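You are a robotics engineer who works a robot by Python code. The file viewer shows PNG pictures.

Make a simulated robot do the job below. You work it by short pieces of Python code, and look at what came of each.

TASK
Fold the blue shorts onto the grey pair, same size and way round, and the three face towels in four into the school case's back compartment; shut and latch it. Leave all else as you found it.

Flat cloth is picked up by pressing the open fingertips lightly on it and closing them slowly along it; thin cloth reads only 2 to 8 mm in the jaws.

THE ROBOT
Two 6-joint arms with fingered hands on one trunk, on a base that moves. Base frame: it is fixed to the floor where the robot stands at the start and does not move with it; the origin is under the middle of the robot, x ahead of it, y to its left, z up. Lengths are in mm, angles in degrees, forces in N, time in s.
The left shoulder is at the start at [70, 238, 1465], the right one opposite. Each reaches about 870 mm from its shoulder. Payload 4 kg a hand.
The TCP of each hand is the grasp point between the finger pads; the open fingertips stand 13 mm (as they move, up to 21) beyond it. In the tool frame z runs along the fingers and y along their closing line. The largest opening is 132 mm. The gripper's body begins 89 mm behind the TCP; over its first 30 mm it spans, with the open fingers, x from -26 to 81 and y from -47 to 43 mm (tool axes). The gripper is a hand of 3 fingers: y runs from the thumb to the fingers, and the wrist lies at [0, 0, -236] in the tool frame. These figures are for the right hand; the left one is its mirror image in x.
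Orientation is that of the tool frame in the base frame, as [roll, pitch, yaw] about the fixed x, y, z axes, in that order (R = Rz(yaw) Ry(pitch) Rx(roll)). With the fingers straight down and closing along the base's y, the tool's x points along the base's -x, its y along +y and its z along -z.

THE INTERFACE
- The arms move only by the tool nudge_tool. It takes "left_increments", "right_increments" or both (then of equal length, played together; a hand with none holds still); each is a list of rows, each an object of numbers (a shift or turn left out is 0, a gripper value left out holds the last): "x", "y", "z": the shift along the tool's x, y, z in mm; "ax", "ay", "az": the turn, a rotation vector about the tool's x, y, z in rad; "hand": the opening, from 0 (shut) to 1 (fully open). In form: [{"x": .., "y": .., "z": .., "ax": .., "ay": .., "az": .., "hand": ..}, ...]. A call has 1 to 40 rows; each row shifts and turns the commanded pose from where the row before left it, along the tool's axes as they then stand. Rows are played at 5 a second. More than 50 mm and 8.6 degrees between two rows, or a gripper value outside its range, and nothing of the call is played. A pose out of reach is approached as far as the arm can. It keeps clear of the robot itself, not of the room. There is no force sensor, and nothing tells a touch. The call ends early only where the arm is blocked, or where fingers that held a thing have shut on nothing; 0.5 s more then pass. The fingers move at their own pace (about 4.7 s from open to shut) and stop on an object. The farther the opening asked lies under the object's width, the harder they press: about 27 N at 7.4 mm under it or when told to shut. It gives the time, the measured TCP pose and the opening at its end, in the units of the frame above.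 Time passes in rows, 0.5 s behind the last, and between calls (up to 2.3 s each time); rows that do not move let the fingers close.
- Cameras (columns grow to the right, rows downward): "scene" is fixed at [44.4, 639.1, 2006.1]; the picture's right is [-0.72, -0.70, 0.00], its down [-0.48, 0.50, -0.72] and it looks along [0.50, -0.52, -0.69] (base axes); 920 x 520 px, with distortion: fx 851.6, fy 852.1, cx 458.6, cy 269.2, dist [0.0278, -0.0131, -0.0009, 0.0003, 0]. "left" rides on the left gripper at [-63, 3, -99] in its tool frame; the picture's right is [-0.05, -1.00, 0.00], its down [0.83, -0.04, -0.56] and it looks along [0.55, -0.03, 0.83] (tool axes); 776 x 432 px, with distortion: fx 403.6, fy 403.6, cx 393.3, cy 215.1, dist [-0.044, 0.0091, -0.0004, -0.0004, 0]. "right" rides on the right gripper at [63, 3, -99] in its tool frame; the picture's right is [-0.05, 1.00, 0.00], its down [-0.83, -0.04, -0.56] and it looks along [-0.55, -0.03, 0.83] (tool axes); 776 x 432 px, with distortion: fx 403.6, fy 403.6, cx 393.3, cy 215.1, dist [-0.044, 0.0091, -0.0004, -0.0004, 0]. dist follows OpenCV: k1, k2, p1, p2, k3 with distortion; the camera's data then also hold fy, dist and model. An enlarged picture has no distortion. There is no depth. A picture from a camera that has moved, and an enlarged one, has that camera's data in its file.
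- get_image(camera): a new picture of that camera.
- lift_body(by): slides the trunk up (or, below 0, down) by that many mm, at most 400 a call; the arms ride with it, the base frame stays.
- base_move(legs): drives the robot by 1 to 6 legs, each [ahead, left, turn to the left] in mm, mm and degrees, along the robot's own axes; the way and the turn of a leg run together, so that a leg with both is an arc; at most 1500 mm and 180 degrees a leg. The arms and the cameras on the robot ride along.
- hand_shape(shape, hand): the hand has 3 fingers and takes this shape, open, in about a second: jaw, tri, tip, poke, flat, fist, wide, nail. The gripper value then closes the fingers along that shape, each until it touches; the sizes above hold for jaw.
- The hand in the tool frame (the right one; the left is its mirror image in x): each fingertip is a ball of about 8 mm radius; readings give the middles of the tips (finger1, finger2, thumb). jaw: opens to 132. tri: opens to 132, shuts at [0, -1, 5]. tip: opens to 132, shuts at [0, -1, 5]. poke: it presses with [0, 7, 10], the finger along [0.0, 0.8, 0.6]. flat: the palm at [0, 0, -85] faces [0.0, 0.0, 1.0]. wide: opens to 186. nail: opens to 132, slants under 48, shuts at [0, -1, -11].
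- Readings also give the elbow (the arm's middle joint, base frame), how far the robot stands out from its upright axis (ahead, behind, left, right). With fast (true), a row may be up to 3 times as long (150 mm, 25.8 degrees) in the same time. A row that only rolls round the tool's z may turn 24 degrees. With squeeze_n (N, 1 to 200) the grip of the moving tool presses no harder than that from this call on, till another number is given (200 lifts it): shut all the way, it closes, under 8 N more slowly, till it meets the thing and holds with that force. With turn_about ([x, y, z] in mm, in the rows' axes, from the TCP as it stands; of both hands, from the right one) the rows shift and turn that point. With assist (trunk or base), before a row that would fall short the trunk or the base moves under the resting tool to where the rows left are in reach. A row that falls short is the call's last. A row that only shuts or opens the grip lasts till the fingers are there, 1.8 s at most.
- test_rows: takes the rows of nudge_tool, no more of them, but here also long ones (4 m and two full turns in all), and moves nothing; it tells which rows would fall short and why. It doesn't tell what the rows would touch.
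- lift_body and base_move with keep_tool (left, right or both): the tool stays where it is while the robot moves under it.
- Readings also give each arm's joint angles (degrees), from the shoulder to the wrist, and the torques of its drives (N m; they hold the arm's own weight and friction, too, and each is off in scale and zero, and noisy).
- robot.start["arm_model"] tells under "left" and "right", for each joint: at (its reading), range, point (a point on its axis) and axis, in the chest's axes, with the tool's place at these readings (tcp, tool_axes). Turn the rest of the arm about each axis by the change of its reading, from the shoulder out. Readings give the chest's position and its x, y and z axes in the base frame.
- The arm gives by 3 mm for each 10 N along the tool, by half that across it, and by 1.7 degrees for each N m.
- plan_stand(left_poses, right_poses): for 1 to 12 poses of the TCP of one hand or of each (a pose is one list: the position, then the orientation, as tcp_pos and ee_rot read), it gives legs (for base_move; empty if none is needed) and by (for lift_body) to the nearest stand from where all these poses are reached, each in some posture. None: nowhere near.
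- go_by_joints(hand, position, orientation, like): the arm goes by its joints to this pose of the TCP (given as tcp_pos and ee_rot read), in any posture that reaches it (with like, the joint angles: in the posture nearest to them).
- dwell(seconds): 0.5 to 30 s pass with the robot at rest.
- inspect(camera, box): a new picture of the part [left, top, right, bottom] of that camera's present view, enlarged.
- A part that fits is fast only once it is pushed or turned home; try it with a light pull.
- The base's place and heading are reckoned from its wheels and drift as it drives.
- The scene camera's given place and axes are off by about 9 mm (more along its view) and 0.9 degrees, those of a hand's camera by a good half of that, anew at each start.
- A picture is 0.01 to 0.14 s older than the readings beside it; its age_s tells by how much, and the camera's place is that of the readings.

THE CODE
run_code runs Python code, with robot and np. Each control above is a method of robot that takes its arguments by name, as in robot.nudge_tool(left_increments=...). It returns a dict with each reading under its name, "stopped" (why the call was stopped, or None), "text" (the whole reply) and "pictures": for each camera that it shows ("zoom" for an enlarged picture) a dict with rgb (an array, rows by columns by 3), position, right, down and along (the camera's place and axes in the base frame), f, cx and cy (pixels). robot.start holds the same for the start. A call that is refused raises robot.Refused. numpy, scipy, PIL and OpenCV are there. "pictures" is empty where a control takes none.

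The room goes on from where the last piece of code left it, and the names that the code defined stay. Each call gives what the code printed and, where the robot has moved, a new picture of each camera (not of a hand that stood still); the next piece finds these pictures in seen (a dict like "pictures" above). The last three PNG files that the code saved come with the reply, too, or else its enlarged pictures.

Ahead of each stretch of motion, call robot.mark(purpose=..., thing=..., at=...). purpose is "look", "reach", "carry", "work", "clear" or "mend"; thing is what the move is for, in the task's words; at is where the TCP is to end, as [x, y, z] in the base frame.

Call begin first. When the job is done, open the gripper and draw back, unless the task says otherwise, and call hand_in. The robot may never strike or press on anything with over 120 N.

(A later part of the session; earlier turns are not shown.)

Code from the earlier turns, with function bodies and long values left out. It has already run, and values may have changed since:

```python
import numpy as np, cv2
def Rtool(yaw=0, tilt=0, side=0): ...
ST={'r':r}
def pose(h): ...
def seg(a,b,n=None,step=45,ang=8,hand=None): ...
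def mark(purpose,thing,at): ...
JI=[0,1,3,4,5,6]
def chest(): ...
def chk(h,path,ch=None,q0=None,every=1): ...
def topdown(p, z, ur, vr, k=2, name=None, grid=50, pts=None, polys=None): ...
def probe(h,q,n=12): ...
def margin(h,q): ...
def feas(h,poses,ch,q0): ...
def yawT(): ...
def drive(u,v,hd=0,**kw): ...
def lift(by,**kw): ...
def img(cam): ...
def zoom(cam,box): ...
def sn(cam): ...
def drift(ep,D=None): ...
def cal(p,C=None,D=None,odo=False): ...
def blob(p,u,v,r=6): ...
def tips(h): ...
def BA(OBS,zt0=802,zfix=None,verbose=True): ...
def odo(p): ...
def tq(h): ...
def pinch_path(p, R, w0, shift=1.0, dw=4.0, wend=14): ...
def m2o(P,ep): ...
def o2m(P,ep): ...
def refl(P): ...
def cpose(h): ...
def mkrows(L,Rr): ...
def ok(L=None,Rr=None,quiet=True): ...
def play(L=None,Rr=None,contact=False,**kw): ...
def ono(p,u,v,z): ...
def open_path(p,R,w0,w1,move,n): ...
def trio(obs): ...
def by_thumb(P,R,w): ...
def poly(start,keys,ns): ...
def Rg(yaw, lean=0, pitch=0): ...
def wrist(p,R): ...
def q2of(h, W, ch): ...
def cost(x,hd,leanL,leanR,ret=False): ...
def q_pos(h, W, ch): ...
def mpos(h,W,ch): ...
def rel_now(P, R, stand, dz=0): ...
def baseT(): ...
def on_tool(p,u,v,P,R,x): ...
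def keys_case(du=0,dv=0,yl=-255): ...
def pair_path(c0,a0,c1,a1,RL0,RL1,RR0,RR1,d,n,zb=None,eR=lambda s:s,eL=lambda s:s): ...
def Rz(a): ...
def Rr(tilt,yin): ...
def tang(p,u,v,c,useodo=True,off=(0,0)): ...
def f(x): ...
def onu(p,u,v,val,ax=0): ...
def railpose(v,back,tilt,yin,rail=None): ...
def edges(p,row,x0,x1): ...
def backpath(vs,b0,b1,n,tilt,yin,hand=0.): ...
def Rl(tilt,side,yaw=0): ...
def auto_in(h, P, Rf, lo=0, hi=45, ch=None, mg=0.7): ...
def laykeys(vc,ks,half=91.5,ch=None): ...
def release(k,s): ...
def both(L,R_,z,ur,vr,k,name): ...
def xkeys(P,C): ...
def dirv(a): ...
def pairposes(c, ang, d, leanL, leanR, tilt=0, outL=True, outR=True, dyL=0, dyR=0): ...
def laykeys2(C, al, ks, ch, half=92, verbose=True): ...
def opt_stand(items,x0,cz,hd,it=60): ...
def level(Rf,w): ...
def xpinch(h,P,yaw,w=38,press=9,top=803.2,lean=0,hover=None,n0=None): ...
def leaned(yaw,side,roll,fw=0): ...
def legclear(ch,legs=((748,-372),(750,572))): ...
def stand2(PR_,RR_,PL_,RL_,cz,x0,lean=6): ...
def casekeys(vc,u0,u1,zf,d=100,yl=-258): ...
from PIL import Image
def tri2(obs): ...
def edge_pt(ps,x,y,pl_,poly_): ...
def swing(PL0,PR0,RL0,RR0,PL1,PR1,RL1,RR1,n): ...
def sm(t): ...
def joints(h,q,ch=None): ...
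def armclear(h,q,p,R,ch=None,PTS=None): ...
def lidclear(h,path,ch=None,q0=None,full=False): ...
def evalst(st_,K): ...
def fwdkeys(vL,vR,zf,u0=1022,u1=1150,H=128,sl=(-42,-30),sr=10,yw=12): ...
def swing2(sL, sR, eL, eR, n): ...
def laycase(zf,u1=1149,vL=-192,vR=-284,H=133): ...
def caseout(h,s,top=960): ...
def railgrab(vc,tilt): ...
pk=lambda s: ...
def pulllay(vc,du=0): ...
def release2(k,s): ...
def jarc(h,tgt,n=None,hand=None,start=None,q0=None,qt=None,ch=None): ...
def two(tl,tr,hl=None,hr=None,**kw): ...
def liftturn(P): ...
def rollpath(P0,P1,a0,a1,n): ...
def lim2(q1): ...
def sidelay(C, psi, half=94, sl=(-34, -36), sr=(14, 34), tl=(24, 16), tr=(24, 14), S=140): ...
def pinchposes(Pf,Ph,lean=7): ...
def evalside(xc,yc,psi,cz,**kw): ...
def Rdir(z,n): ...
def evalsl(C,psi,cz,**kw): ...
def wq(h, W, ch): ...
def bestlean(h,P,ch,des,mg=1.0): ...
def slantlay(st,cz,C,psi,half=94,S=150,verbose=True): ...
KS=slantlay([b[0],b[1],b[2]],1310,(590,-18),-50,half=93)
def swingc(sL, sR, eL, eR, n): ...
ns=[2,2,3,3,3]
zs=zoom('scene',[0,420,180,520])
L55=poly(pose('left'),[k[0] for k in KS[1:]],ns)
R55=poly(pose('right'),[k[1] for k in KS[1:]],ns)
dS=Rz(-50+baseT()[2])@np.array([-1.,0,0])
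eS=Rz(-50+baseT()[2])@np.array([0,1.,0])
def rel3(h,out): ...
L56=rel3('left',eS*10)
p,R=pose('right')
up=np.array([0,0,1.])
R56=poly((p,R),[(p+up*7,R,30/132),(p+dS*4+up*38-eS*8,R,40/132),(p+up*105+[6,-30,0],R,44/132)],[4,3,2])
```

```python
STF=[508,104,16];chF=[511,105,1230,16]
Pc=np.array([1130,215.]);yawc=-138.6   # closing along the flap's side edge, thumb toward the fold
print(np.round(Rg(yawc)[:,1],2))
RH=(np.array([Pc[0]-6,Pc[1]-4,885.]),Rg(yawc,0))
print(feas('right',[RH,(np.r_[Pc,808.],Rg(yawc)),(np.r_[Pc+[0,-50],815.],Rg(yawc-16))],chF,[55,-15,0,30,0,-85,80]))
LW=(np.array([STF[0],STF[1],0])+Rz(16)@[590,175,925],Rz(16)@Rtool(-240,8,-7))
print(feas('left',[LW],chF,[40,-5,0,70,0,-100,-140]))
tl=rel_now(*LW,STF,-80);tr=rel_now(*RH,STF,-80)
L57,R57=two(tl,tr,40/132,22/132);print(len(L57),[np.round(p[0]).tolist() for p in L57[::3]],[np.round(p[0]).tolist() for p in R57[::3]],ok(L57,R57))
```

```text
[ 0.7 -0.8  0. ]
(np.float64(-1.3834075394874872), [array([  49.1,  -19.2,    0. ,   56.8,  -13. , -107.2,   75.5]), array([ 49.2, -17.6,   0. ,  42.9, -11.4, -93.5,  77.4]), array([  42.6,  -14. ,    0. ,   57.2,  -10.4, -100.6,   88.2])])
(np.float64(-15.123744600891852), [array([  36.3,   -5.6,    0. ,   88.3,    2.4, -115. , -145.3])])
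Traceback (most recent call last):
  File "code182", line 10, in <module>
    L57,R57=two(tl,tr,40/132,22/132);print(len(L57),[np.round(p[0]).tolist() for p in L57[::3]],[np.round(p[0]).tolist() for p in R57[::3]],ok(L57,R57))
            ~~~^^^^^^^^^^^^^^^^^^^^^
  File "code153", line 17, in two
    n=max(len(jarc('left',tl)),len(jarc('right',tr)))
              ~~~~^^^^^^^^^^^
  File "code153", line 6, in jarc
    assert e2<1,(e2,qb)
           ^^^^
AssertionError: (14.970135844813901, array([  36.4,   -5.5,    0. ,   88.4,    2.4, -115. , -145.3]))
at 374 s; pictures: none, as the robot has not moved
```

```python
STF=[500,130,16];chF=[503,131,1230,16]
print(feas('right',[RH,(np.r_[Pc,808.],Rg(yawc)),(np.r_[Pc+[0,-50],815.],Rg(yawc-16))],chF,[55,-15,0,30,0,-85,80]))
LW=(np.array([STF[0],STF[1],0])+Rz(16)@[635,150,900],Rz(16)@Rtool(-245,6,-7))
print(feas('left',[LW],chF,[40,-5,0,70,0,-100,-140]))
tl=rel_now(*LW,STF,-80);tr=rel_now(*RH,STF,-80)
L57,R57=two(tl,tr,40/132,22/132);print(len(L57),[np.round(p[0]).tolist() for p in L57[::3]],[np.round(p[0]).tolist() for p in R57[::3]])
if ok(L57,R57):
    mark('mend','orange face towel',np.r_[Pc,815]);play(L57,R57);drive(*STF);lift(-80)
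    pr=img('right');topdown(odo(pr),802,(1020,1200),(110,310),k=4,name='/tmp/z3.png',grid=20)
```

```text
(np.float64(1.014503613678417), [array([  48. ,  -16.5,    0. ,   59.8,  -11.6, -108.8,   73.3]), array([ 47.4, -15.1,   0. ,  46.9, -10.2, -95.4,  74.9]), array([  41.8,  -11.1,    0. ,   59.2,   -8.4, -101.6,   86.3])])
(np.float64(2.492320545649979), [array([  44.2,   -7.5,    0. ,   71. ,    1.1, -109. , -149.2])])
16 [[1051.0, 278.0, 934.0], [1051.0, 290.0, 939.0], [1050.0, 306.0, 948.0], [1049.0, 324.0, 959.0], [1047.0, 341.0, 971.0], [1045.0, 352.0, 980.0]] [[924.0, 105.0, 931.0], [947.0, 103.0, 925.0], [972.0, 103.0, 925.0], [993.0, 106.0, 934.0], [1006.0, 108.0, 950.0], [1013.0, 109.0, 965.0]]
t 377.9 stopped None base [218.8, 420.1, 25.4] T [ 404.5  253.3 1309.9]
left [1045.7  351.9  979.2] z [0.09, -0.13, -0.99] y [-0.93, -0.36, -0.04] w 38.6 q [43.8, -7.5, 0.0, 72.5, 1.2, -109.7, -149.2]
right [1012.8  110.4  965.3] z [-0.0, -0.0, -1.0] y [0.36, -0.93, 0.0] w 22.7 q [47.5, -17.0, 0.0, 61.3, -12.3, -109.7, 72.8]
t 380.0 stopped None base [364.3, 360.4, 46.0] T [ 503.7  132.6 1310. ]
left [1068.9  451.1  979.6] z [0.13, -0.09, -0.99] y [-0.75, -0.67, -0.04] w 38.6 q [43.8, -7.5, 0.0, 72.5, 1.2, -109.7, -149.1]
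right [1123.7  213.1  966.1] z [-0.0, -0.0, -1.0] y [0.67, -0.75, 0.0] w 22.7 q [47.5, -16.9, 0.0, 61.5, -12.3, -109.8, 72.8]
baseT [500.3 131.7  16. ]
t 381.6 stopped None base [364.4, 360.4, 46.0] T [ 503.2  132.3 1230.9]
left [1068.5  451.2  900.5] z [0.14, -0.09, -0.99] y [-0.75, -0.67, -0.04] w 38.6 q [43.8, -7.5, 0.0, 72.5, 1.2, -109.7, -149.1]
right [1123.5  213.4  886.7] z [0.0, -0.0, -1.0] y [0.67, -0.75, 0.0] w 22.7 q [47.6, -16.9, 0.0, 61.2, -12.2, -109.6, 72.8]
at 382 s; pictures: scene, right, left, z3.png
```

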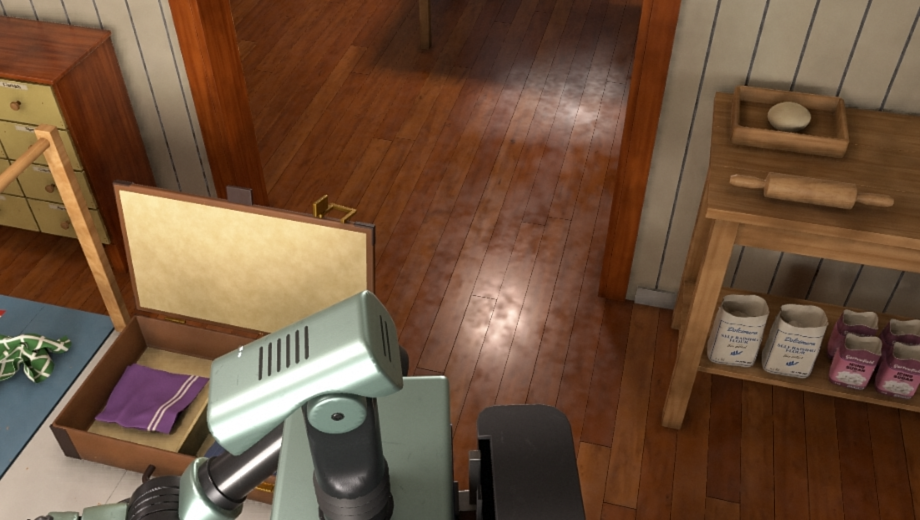

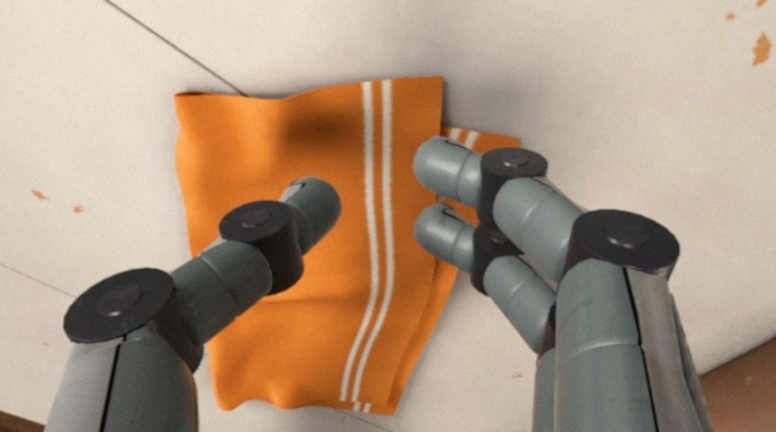

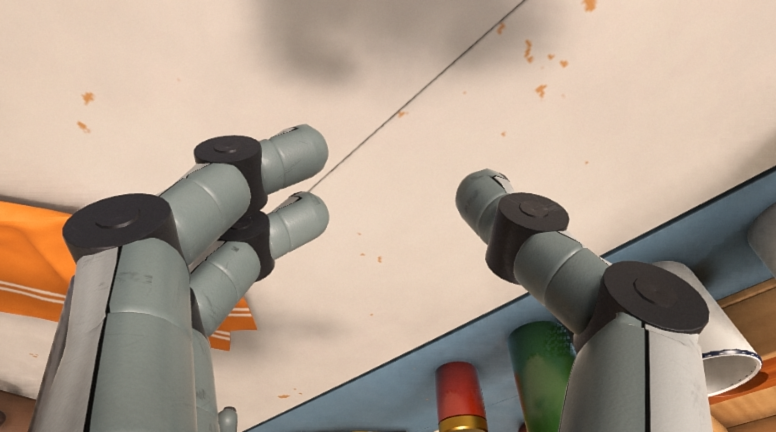

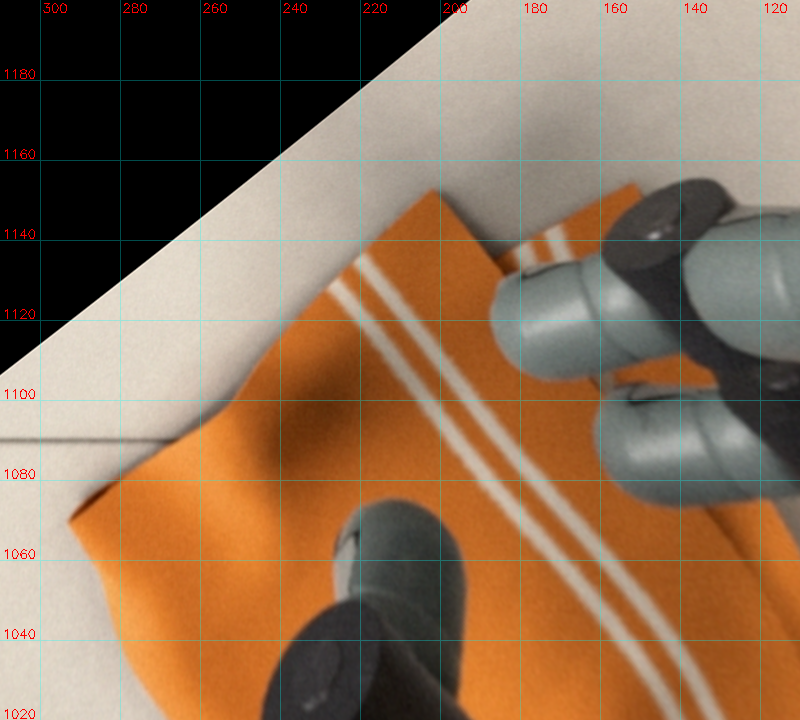

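```python
c0=np.array([1152.5,201.5,0]);s_=np.array([-.675,.74,0]);t_=np.array([-.74,-.675,0]);w=22
R=Rg(-137.6);print(R[:,1])
P=c0+s_*(7+w/2+8)+t_*8
g=(P+[0,0,814.5],R);q=(P+[0,0,808.5],R)
R58=seg(pose('right'),(P+[0,0,835],R),2,hand=w/132)+seg((P+[0,0,835],R),g,2,hand=w/132)+seg(g,q,2,hand=w/132)
y=R[:,1]
R58+=[(q[0]+y*d,R,hh/132) for d,hh in((2,18),(4,14),(7,0),(9,0),(9,0),(9,0),(9,0))]
if ok(None,R58):
    play(None,R58,contact=True);print(ST['r']['right_fingertips'])
```

```text
[ 0.7 -0.7  0. ]
t 384.4 stopped None base [364.3, 360.4, 46.0] T [ 502.1  132.5 1230.9]
left [1068.2  451.2  899.8] z [0.14, -0.09, -0.99] y [-0.75, -0.67, -0.04] w 38.6 q [43.9, -7.5, 0.0, 72.1, 1.3, -109.5, -149.1]
right [1135.6  209.7  812.1] z [0.0, -0.0, -1.0] y [0.67, -0.74, 0.0] w 9.8 q [47.4, -14.4, 0.0, 48.4, -9.9, -96.4, 73.4]
[[11.9, 4.9, 1.6], [-11.6, 4.9, 1.2], [-0.2, -5.6, -0.3]]
at 384 s; pictures: scene, right
```

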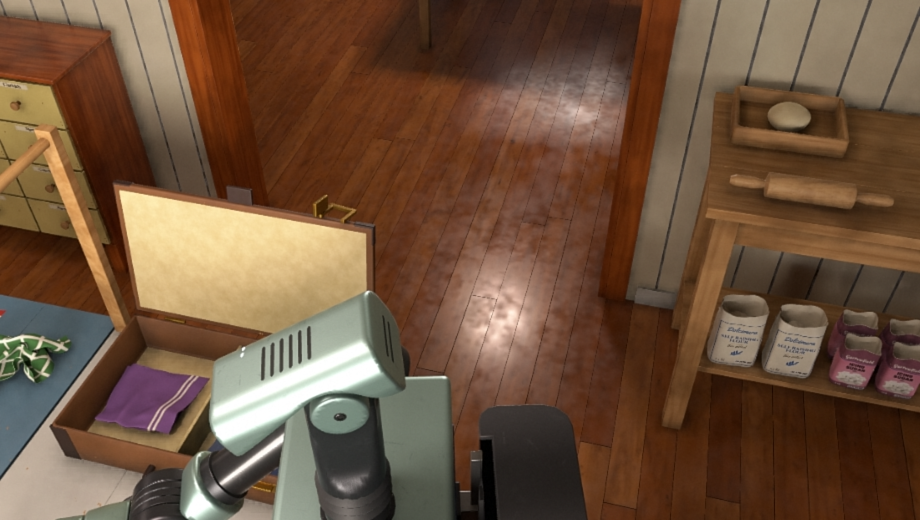

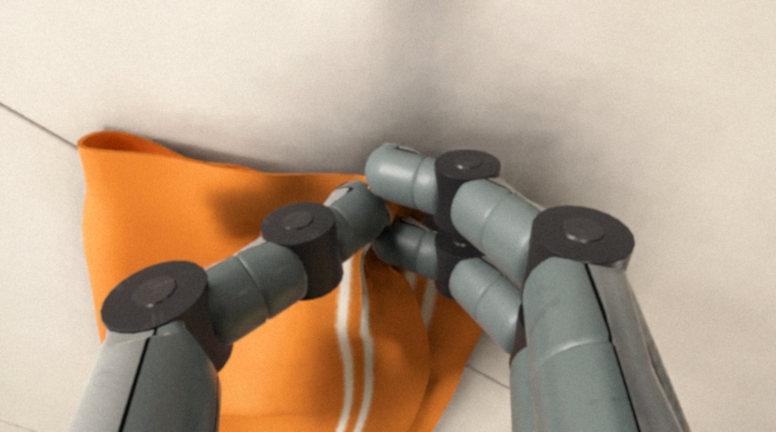

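```python
zr=zoom('right',[290,130,490,330]);Image.fromarray(zr['rgb']).save('/tmp/z2.png')
p,R=cpose('right')
R59=poly((p,R),[(np.array([p[0],p[1],822.]),R,0.),(np.array([1129,186,828.]),Rg(-148),0.)],[2,4])
play(None,R59)
pr=img('right');topdown(odo(pr),804,(1020,1200),(110,310),k=4,name='/tmp/z3.png',grid=20)
```

```text
t 386.1 stopped None base [364.4, 360.3, 46.0] T [ 503.4  132.1 1230.9]
left [1068.8  450.9  899.8] z [0.13, -0.09, -0.99] y [-0.75, -0.67, -0.04] w 38.6 q [43.8, -7.5, 0.0, 72.3, 1.3, -109.6, -149.1]
right [1129.   185.8  827.7] z [-0.0, -0.0, -1.0] y [0.53, -0.85, 0.0] w 5.6 q [43.4, -13.2, 0.0, 58.9, -9.9, -102.8, 81.2]
at 386 s; pictures: scene, right, z2.png, z3.png
```

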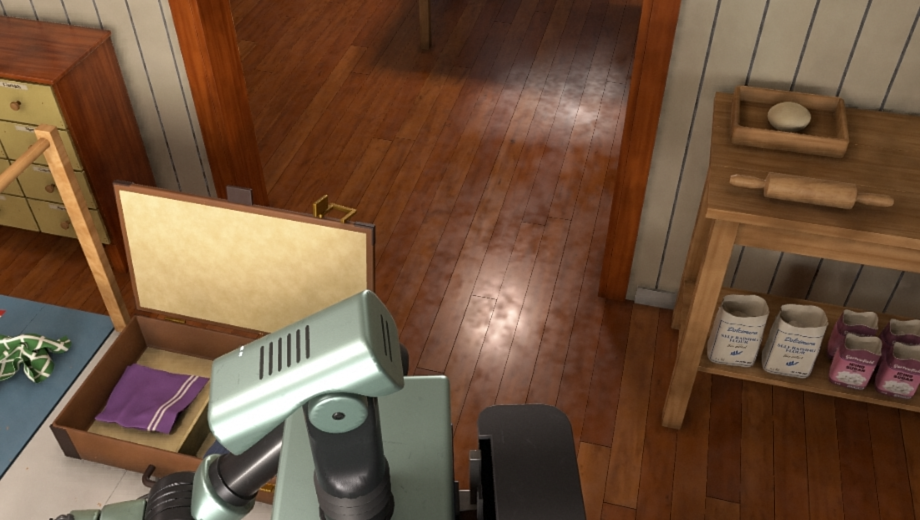

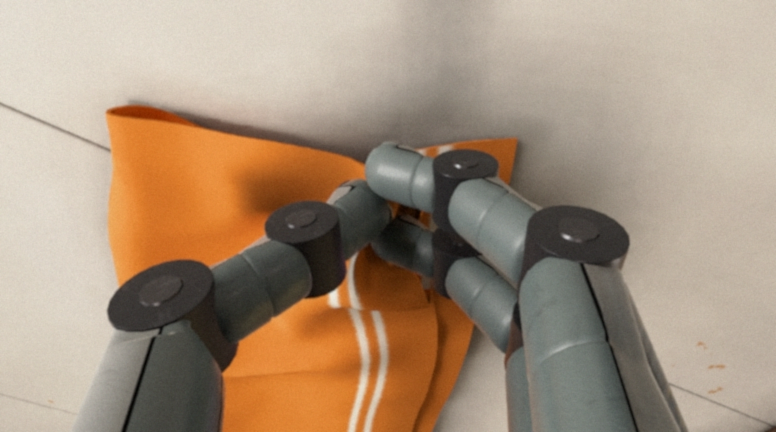

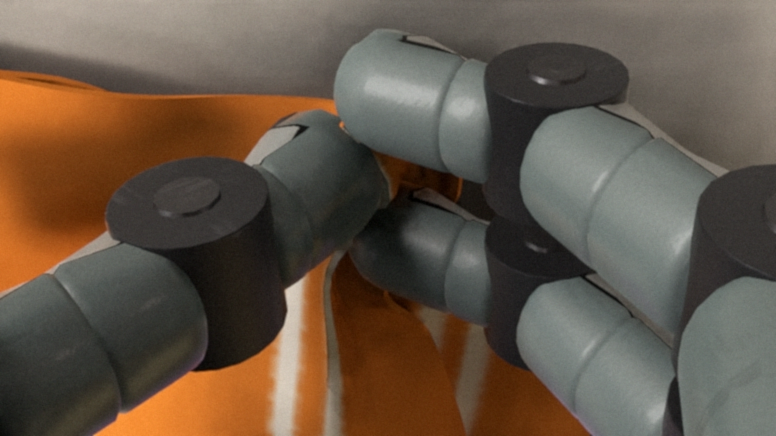

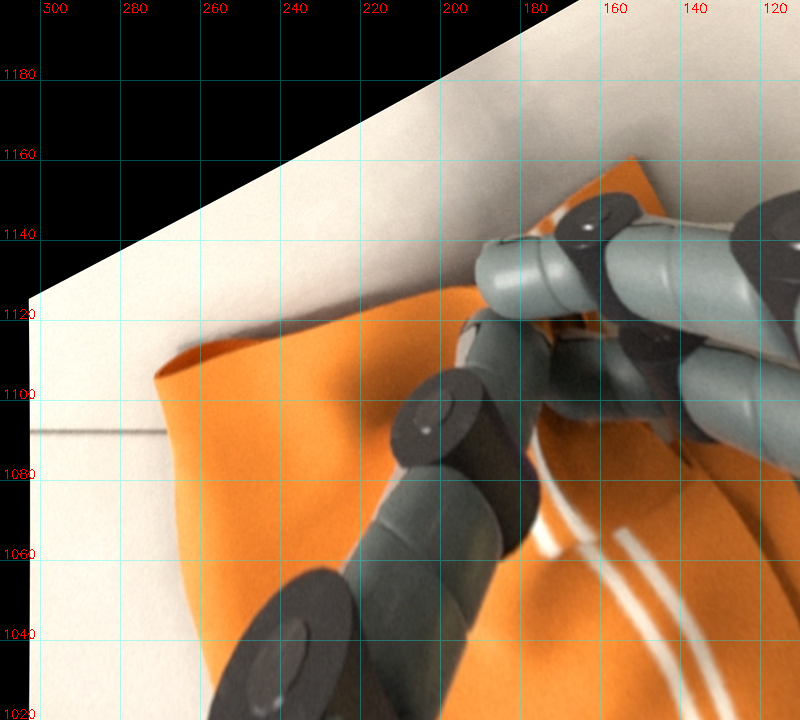

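```python
p,R=pose('right');y=R[:,1];P=np.array([1139,178,819.])
R60=poly((p,R),[(P,R,0.),(P+y*4+[0,0,1],R,26/132),(P+y*8+[0,0,22],R,32/132),(P+[-25,-25,85],R,40/132)],[3,4,2,2])
if ok(None,R60):
    play(None,R60)
    pr=img('right');topdown(odo(pr),803,(850,1220),(-30,340),k=2,name='/tmp/z3.png')
```

```text
['right hand would fall short: row 11 (row 11: joint 5 at its end (1 is at the shoulder); short by 15.0 mm and 0.0 degrees; the last pose is in reach with the trunk moved by 50.0 mm; with assist the robot looks for a place from which the rows are in reach)']
at 386 s; pictures: scene
```

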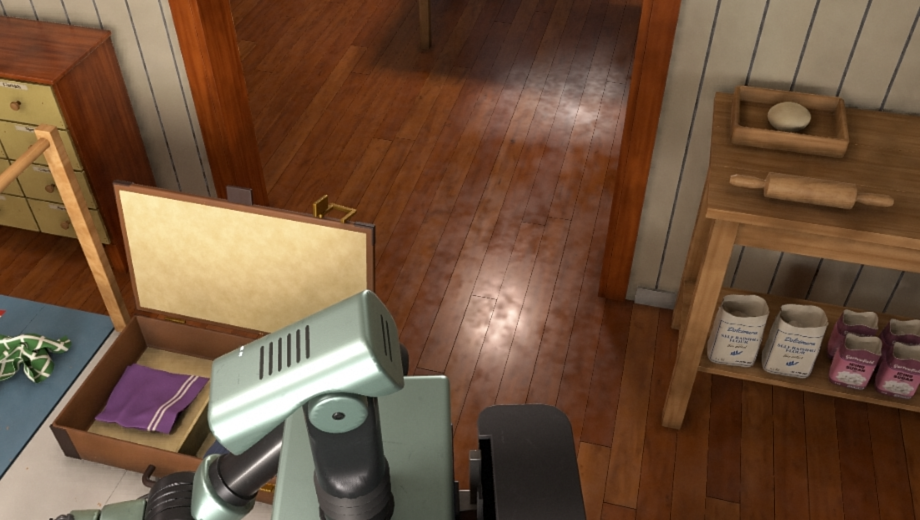

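```python
R60=poly((p,R),[(P,R,0.),(P+y*4+[0,0,1],R,26/132),(P+y*8+[0,0,22],R,32/132),(P+y*8+[0,0,76],R,40/132)],[3,4,2,2])
if ok(None,R60):
    play(None,R60)
    pr=img('right');topdown(odo(pr),803,(850,1220),(-30,340),k=2,name='/tmp/z3.png')
```

```text
t 388.7 stopped None base [364.3, 360.3, 46.0] T [ 503.3  132.3 1230.8]
left [1068.8  451.   899.7] z [0.13, -0.09, -0.99] y [-0.75, -0.67, -0.04] w 38.6 q [43.8, -7.5, 0.0, 72.3, 1.2, -109.6, -149.1]
right [1142.9  171.2  895. ] z [-0.0, -0.0, -1.0] y [0.53, -0.85, 0.0] w 39.8 q [48.2, -11.6, 0.0, 63.2, -8.4, -111.7, 79.7]
at 389 s; pictures: scene, right, z3.png
```

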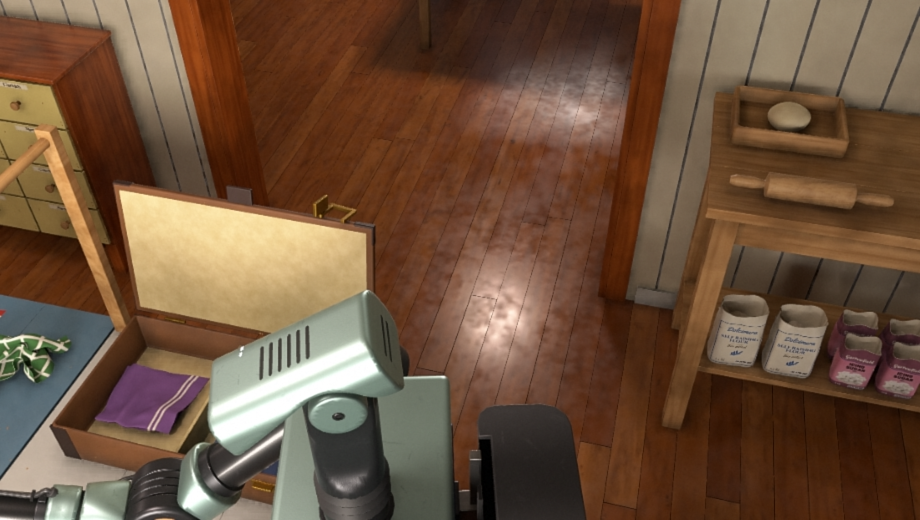

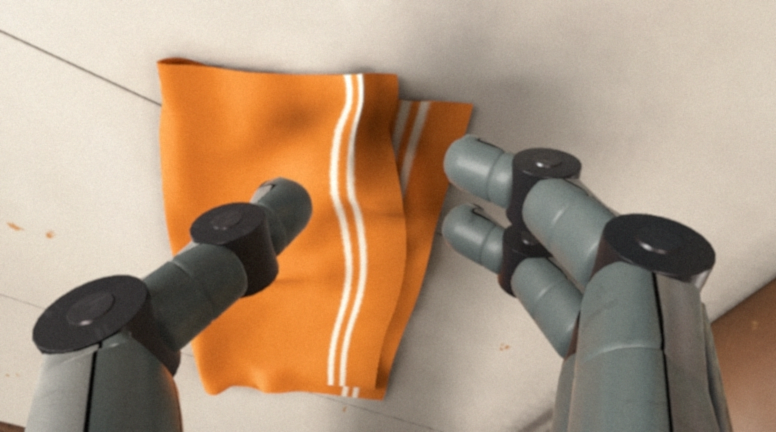

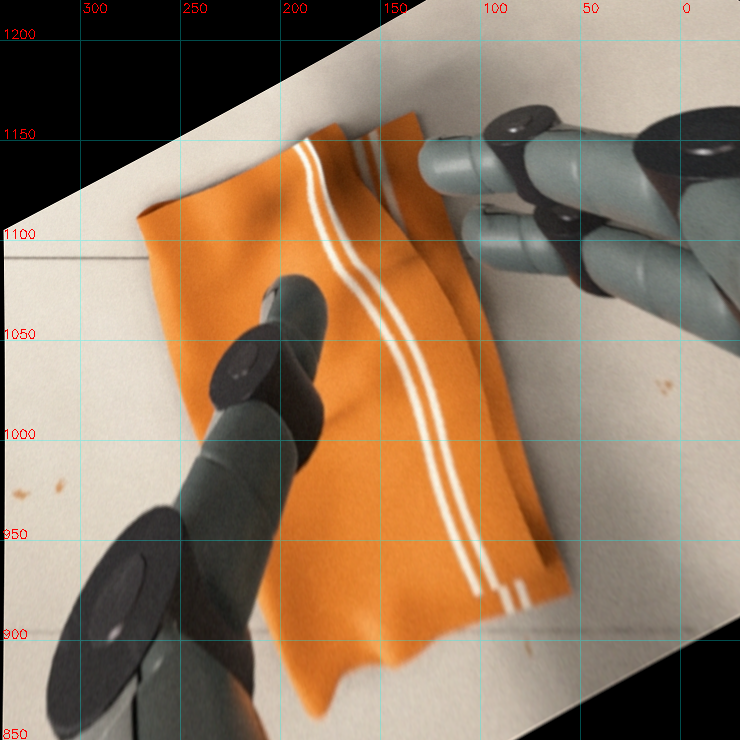

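```python
Pf=np.array([995,212.]);Ph=np.array([1036,110.]);RLp,RRp=pinchposes(Pf,Ph)
cc=(Pf+Ph)/2;h2=10;ST2=list(cc-(Rz(h2)@[640,10,0])[:2])+[h2];print(ST2)
ch2=[ST2[0]+3,ST2[1],1230,h2]
print(feas('left',[(np.r_[Pf,z],RLp) for z in(885,807)],ch2,[50,-10,0,50,0,-90,-150]),feas('right',[(np.r_[Ph,z],RRp) for z in(885,807)],ch2,[50,-10,0,50,0,-90,10]))
tl=rel_now(np.r_[Pf+[-3,8],885],RLp,ST2);tr=rel_now(np.r_[Ph+[3,-8],885],RRp,ST2)
L61,R61=two(tl,tr,52/132,52/132);print(len(L61))
if ok(L61,R61):
    mark('reach','orange face towel',np.r_[Ph,815]);play(L61,R61);drive(*ST2)
    pl=img('left');pr=img('right')
    topdown(odo(pl),803,(830,1200),(0,320),k=2,name='/tmp/z2.png',pts=[Pf,Ph]);topdown(odo(pr),803,(830,1200),(0,320),k=2,name='/tmp/z3.png',pts=[Pf,Ph])
```

```text
[np.float64(386.9595198488561), np.float64(40.01708876304251), 10]
(np.float64(0.9439060381584524), [array([  48.1,  -16.6,    0. ,   59.2,   -4.8, -105.7, -157.2]), array([  45.6,  -15.4,    0. ,   49.6,   -4.2,  -93.7, -157.6])]) (np.float64(-1.1265327153049154), [array([ 59.6, -16.4,   0. ,  38. ,  -1.2, -98.5,   2.2]), array([ 66.5, -15.1,   0. ,  10.8,   1.1, -77.8,   1.8])])
13
t 391.7 stopped None base [364.4, 360.3, 46.0] T [ 503.6  132.1 1230.8]
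left [1082.8  373.8  884.2] z [0.05, -0.1, -0.99] y [-0.88, -0.47, 0.0] w 50.7 q [46.8, -16.3, 0.0, 62.1, -5.3, -107.1, -158.0]
right [1142.   261.1  884.5] z [-0.06, 0.11, -0.99] y [0.88, 0.47, 0.0] w 51.2 q [58.2, -15.8, 0.0, 41.3, -1.4, -100.1, 1.4]
t 393.7 stopped None base [319.1, 226.8, 40.2] T [ 392.3   41.1 1230.9]
left [993.3 221.1 884. ] z [0.05, -0.11, -0.99] y [-0.93, -0.38, -0.0] w 50.7 q [46.8, -16.2, 0.0, 62.3, -5.0, -107.0, -158.0]
right [1041.2  103.4  884.3] z [-0.05, 0.11, -0.99] y [0.93, 0.37, -0.0] w 51.5 q [58.5, -15.8, 0.0, 40.8, -1.3, -99.9, 1.6]
baseT [388.8  40.4  10.1]
at 394 s; pictures: scene, right, left, z2.png, z3.png
```

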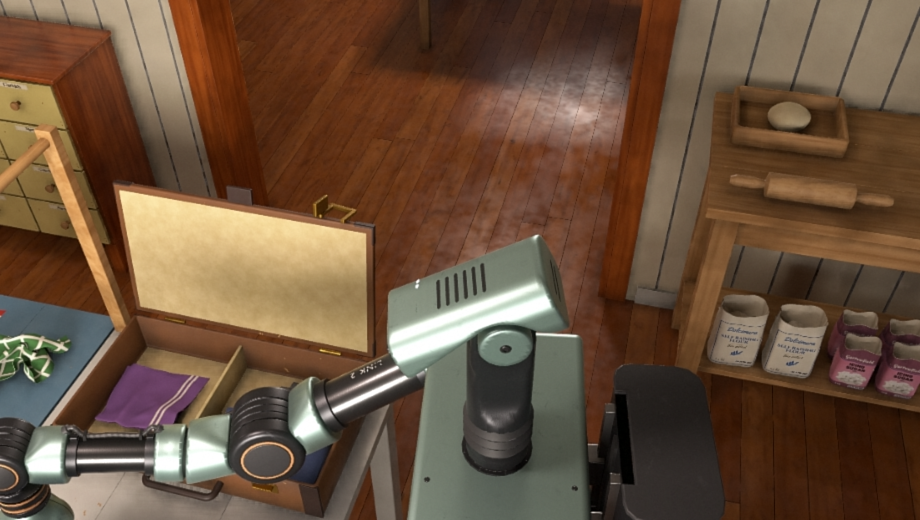

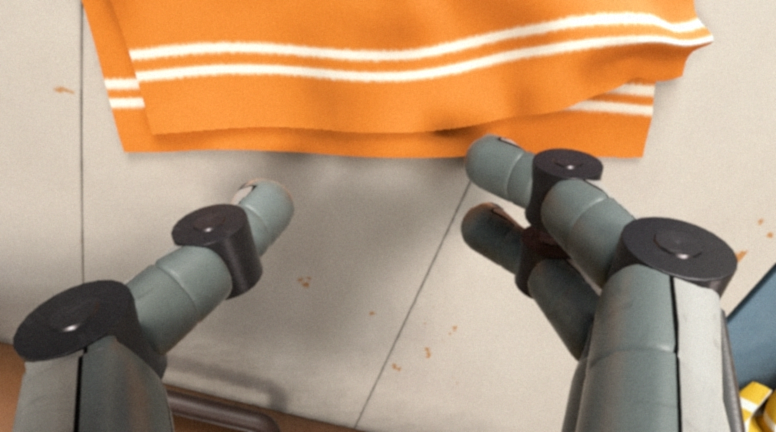

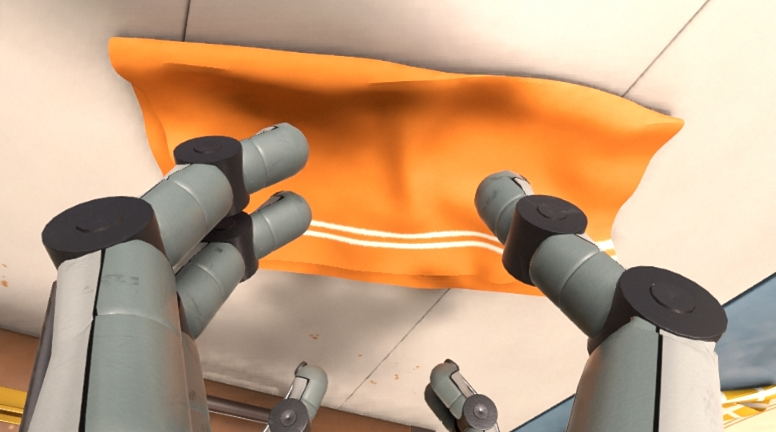

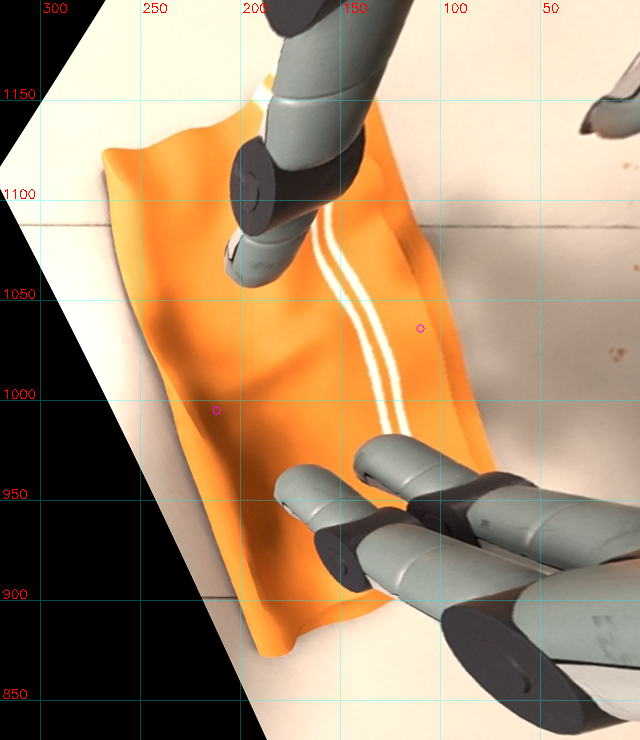

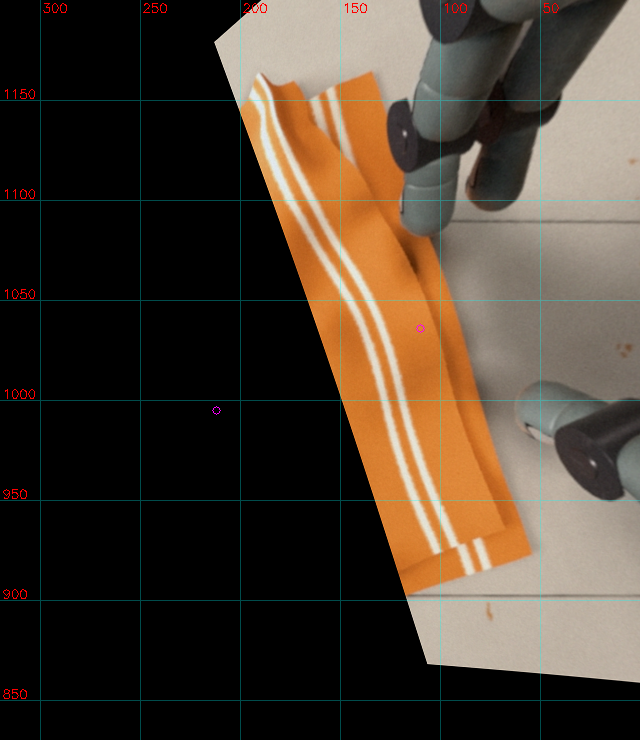

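```python
def pinchR(h,P,R,w=48,press=9,top=803.2,n0=2):
    g=(np.array([P[0],P[1],top+13.5]),R);a=(g[0]+[0,0,26],R);q=(g[0]+[0,0,-press],R)
    pr=seg(cpose(h),a,n0,hand=w/132)+seg(a,g,3,hand=w/132)+seg(g,q,2,hand=w/132)
    return pr+pinch_path(*q,w,shift=0,dw=4.5,wend=15)
Pf=np.array([1003,210.]);Ph=np.array([1039,109.])
RLp=pinchposes(Pf,Ph,8)[0];RRp=pinchposes(Pf,Ph,5)[1]
L62=pinchR('left',Pf,RLp);R62=pinchR('right',Ph,RRp)
chk('left',L62[6:7]);chk('right',R62[6:7])
if ok(L62,R62):
    mark('reach','orange face towel',R62[-1][0]);play(L62,R62,contact=True);print(ST['r']['left_fingertips'],ST['r']['right_fingertips'])
```

```text
0 [1003.   210.   807.7] [  47.6  -15.1   46.6   -2.7  -92.2 -159.6] err 0.0
0 [1039.   109.   807.7] [ 64.4 -15.7  15.3  -1.8 -80.1   4.9] err 0.0
t 399.1 stopped None base [319.2, 226.8, 40.2] T [ 389.2   40.1 1231. ]
left [1003.   208.7  813.2] z [0.05, -0.13, -0.99] y [-0.94, -0.34, -0.01] w 11.5 q [46.9, -15.5, 0.0, 48.6, -3.2, -93.2, -159.5]
right [1040.2  109.8  813.2] z [-0.02, 0.09, -1.0] y [0.94, 0.33, 0.01] w 9.5 q [61.3, -15.9, 0.0, 22.1, -2.6, -83.4, 4.9]
[[-12.1, 5.2, 1.0], [11.9, 7.2, 1.6], [0.4, -6.9, -0.1]] [[11.8, 7.2, 2.8], [-11.4, 5.2, 1.7], [0.3, -6.8, 0.0]]
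at 399 s; pictures: scene, right, left
```

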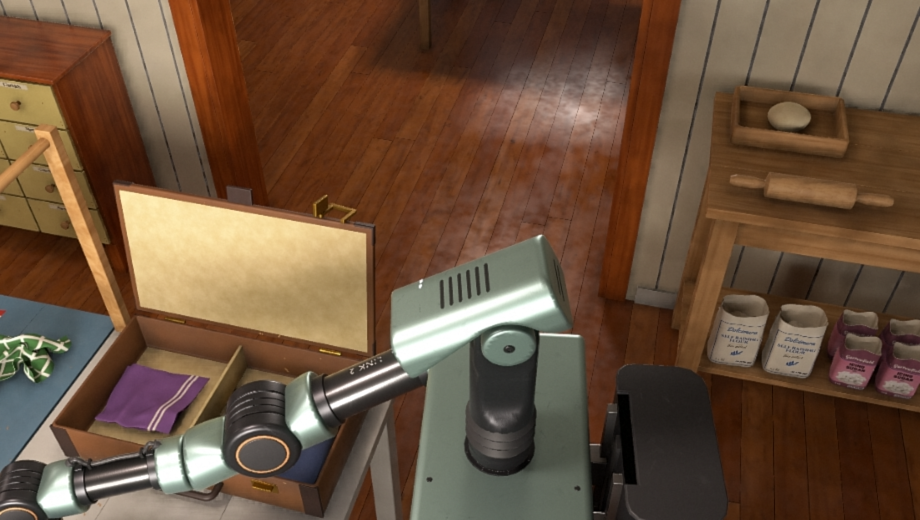

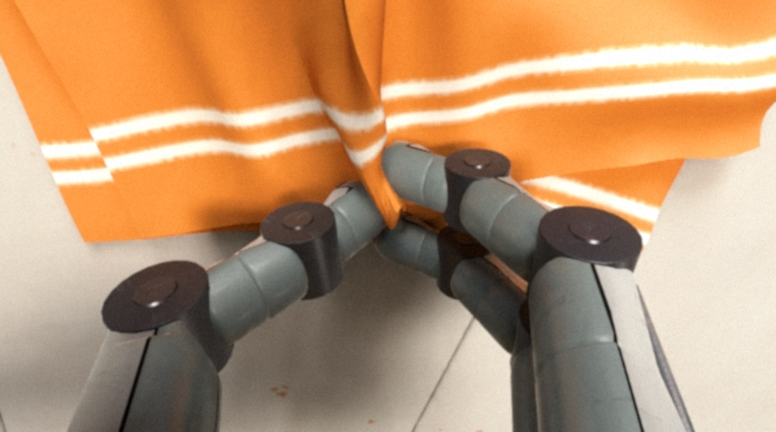

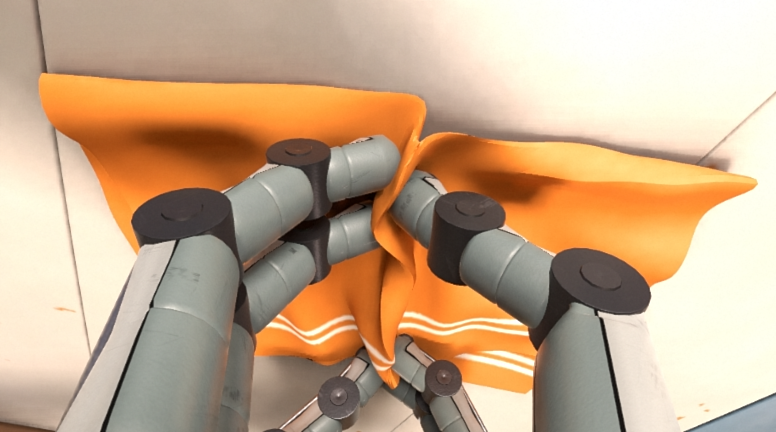

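```python
(pL,RL_),(pR,RR_)=cpose('left'),cpose('right');dd=(pL-pR);dd/=np.linalg.norm(dd)
L63=seg((pL,RL_),(np.r_[pL[:2],872]-dd*1,RL_),5,hand=0.);R63=seg((pR,RR_),(np.r_[pR[:2],872]+dd*2,RR_),5,hand=0.)
if ok(L63,R63):
    mark('work','orange face towel',R63[-1][0]);play(L63,R63)
    zr=zoom('right',[200,60,580,300]);Image.fromarray(zr['rgb']).save('/tmp/z3.png')
```

```text
t 400.5 stopped None base [319.2, 226.8, 40.2] T [ 391.8   40.8 1230.8]
left [1003.2  208.3  872.8] z [0.05, -0.13, -0.99] y [-0.94, -0.34, -0.0] w 9.8 q [48.4, -16.6, 0.0, 57.0, -3.8, -103.1, -159.1]
right [1037.7  110.9  872.8] z [-0.03, 0.08, -1.0] y [0.94, 0.33, 0.0] w 7.0 q [57.7, -17.3, 0.0, 39.9, -4.2, -97.9, 4.7]
at 401 s; pictures: scene, right, left, z3.png
```

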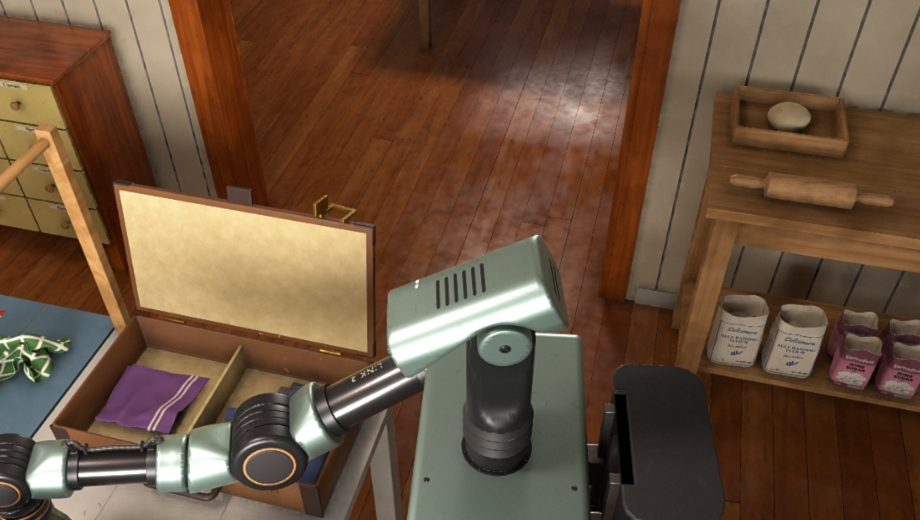

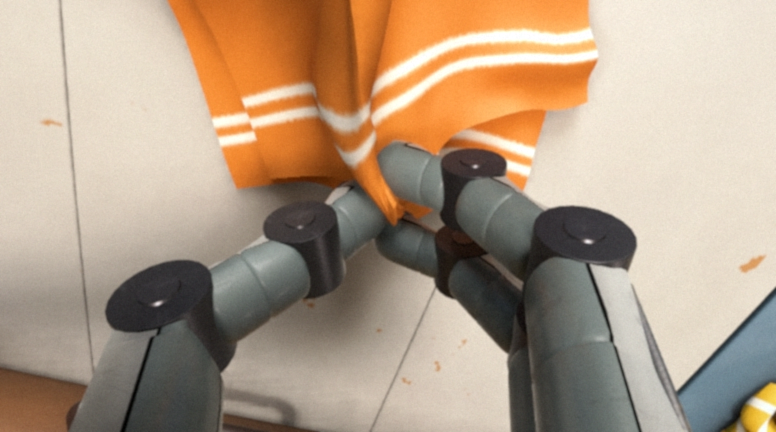

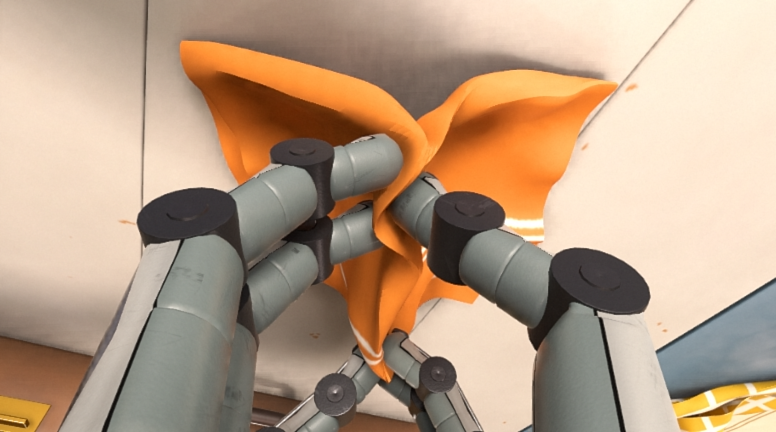

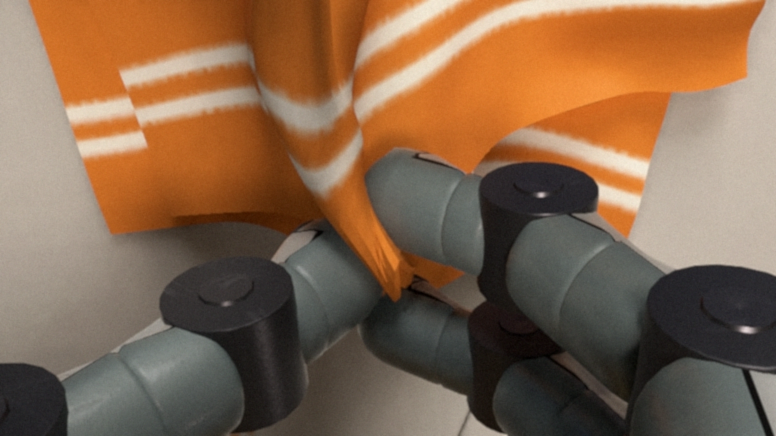

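```python
pr=sn('right');print(np.linalg.norm(ono(pr,238,188,802)-ono(pr,525,192,802)),np.linalg.norm(pose('left')[0]-pose('right')[0]))
def laycase2(zf,u1=1133,vL=-186,d=103,H=110,sl=(-36,-26),sr=8,u0=1042):
    K=[]
    for u,z,t,f in ((u0+4,1030,11,0),(u0,zf+H+4,11,0),(u0+24,zf+H-8,15,.2),(u1-28,zf+70,22,.65),(u1,zf+26,27,1)):
        K.append(((np.array([u,vL,z]),Rtool(-264,t,sl[0]+(sl[1]-sl[0])*f)),(np.array([u,vL-d,z]),Rtool(-88,t,sr))))
    return K
K=laycase2(820)
def evalst(st_,K,qL0=[40,-12,0,70,20,-90,-150],qR0=[40,-12,0,70,0,-90,0]):
    ch=[st_[0]+3,st_[1],st_[3],st_[2]]
    mL,qL=feas('left',[k[0] for k in K],ch,qL0);mR,qR=feas('right',[k[1] for k in K],ch,qR0)
    print(st_,round(mL,1),round(mR,1),lidclear('right',[k[1] for k in K],ch,q0=qR0,full=True),round(legclear(ch)),qL[0][JI],qL[-1][JI],qR[0][JI],qR[-1][JI])
for st_ in ([412,-145,-5,1310],[402,-145,-5,1310],[400,-140,-5,1310],[400,-140,-6,1330]): evalst(st_,K)
```

```text
137.78758922230324 103.26984070869871
[412, -145, -5, 1310] 1.0 1.2 (22, 'elbow', 4) 62 [  39.1  -13.1   80.1   22.   -99.3 -151.2] [  42.5  -13.2   39.8    9.6  -51.  -160.4] [  47.3  -14.9   73.    -3.3 -109.6    2.3] [ 47.4 -11.5  35.2  -1.6 -55.9   2.1]
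[402, -145, -5, 1310] 2.2 2.2 (23, 'elbow', 4) 72 [  40.9  -12.5   77.1   22.7  -98.  -151.5] [  46.4  -12.7   33.    11.   -48.  -160.9] [  49.2  -14.4   69.5   -2.6 -108.     2.8] [ 52.6 -11.1  25.7  -0.8 -51.5   2.5]
[400, -140, -5, 1310] 1.9 3.0 (25, 'elbow', 4) 75 [  41.4  -13.    76.    22.2  -97.4 -151.5] [  48.1  -13.    29.8   11.   -46.4 -160.7] [  49.6  -13.7   69.    -2.  -107.8    2.6] [ 53.7 -10.6  23.8  -0.1 -50.6   2. ]
[400, -140, -6, 1330] 2.9 -8.0 (32, 'elbow', 3) 77 [  39.3  -11.6   76.1   22.9  -95.4 -152.2] [  49.9  -11.7   23.    13.4  -41.3 -162.4] [  48.6  -14.7   66.6   -2.7 -104.6    2. ] [ 58.5 -11.2  10.8   0.4 -41.8   1.9]
at 401 s; pictures: none, as the robot has not moved
```

```python
STC=[402,-142,-5,1310]
mark('carry','orange face towel',K[-1][1][0]);lift(1310-chest()[0][2])
tl=rel_now(*K[0][0],STC);tr=rel_now(*K[0][1],STC)
L64,R64=swingc(pose('left'),pose('right'),tl,tr,6)
if ok(L64,R64):
    play(L64,R64);drive(*STC[:3])
    zs=zoom('scene',[20,280,260,480]);Image.fromarray(zs['rgb']).save('/tmp/z1.png')
```

```text
t 402.0 stopped None base [319.2, 226.8, 40.2] T [ 392.5   41.  1310.6]
left [1003.3  208.4  950.2] z [0.05, -0.13, -0.99] y [-0.94, -0.34, -0.0] w 8.7 q [48.3, -16.6, 0.0, 56.7, -3.8, -102.9, -159.1]
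right [1037.9  110.9  950.8] z [-0.03, 0.08, -1.0] y [0.94, 0.33, 0.0] w 7.0 q [57.7, -17.3, 0.0, 39.6, -4.2, -97.7, 4.7]
t 403.8 stopped None base [319.2, 226.8, 40.2] T [ 392.    40.9 1310.6]
left [1021.6  165.5 1031.2] z [0.33, -0.51, -0.79] y [-0.89, -0.44, -0.09] w 6.2 q [40.7, -12.8, 0.0, 78.0, 22.6, -98.5, -151.2]
right [1048.8   65.4 1031.2] z [0.15, 0.18, -0.97] y [0.95, 0.26, 0.19] w 7.0 q [49.0, -14.3, 0.0, 70.9, -2.8, -108.9, 2.5]
t 405.8 stopped None base [419.4, 75.7, 24.8] T [ 406.1 -143.5 1310.6]
left [1046.3 -188.1 1031. ] z [0.19, -0.58, -0.79] y [-0.98, -0.19, -0.09] w 6.2 q [40.7, -12.9, 0.0, 78.0, 22.6, -98.5, -151.2]
right [1046.2 -291.7 1030.6] z [0.19, 0.13, -0.97] y [0.98, 0.01, 0.19] w 7.0 q [49.0, -14.2, 0.0, 70.8, -2.8, -108.9, 2.5]
baseT [ 402.6 -143.1   -5.1]
at 406 s; pictures: scene, right, left, z1.png
```

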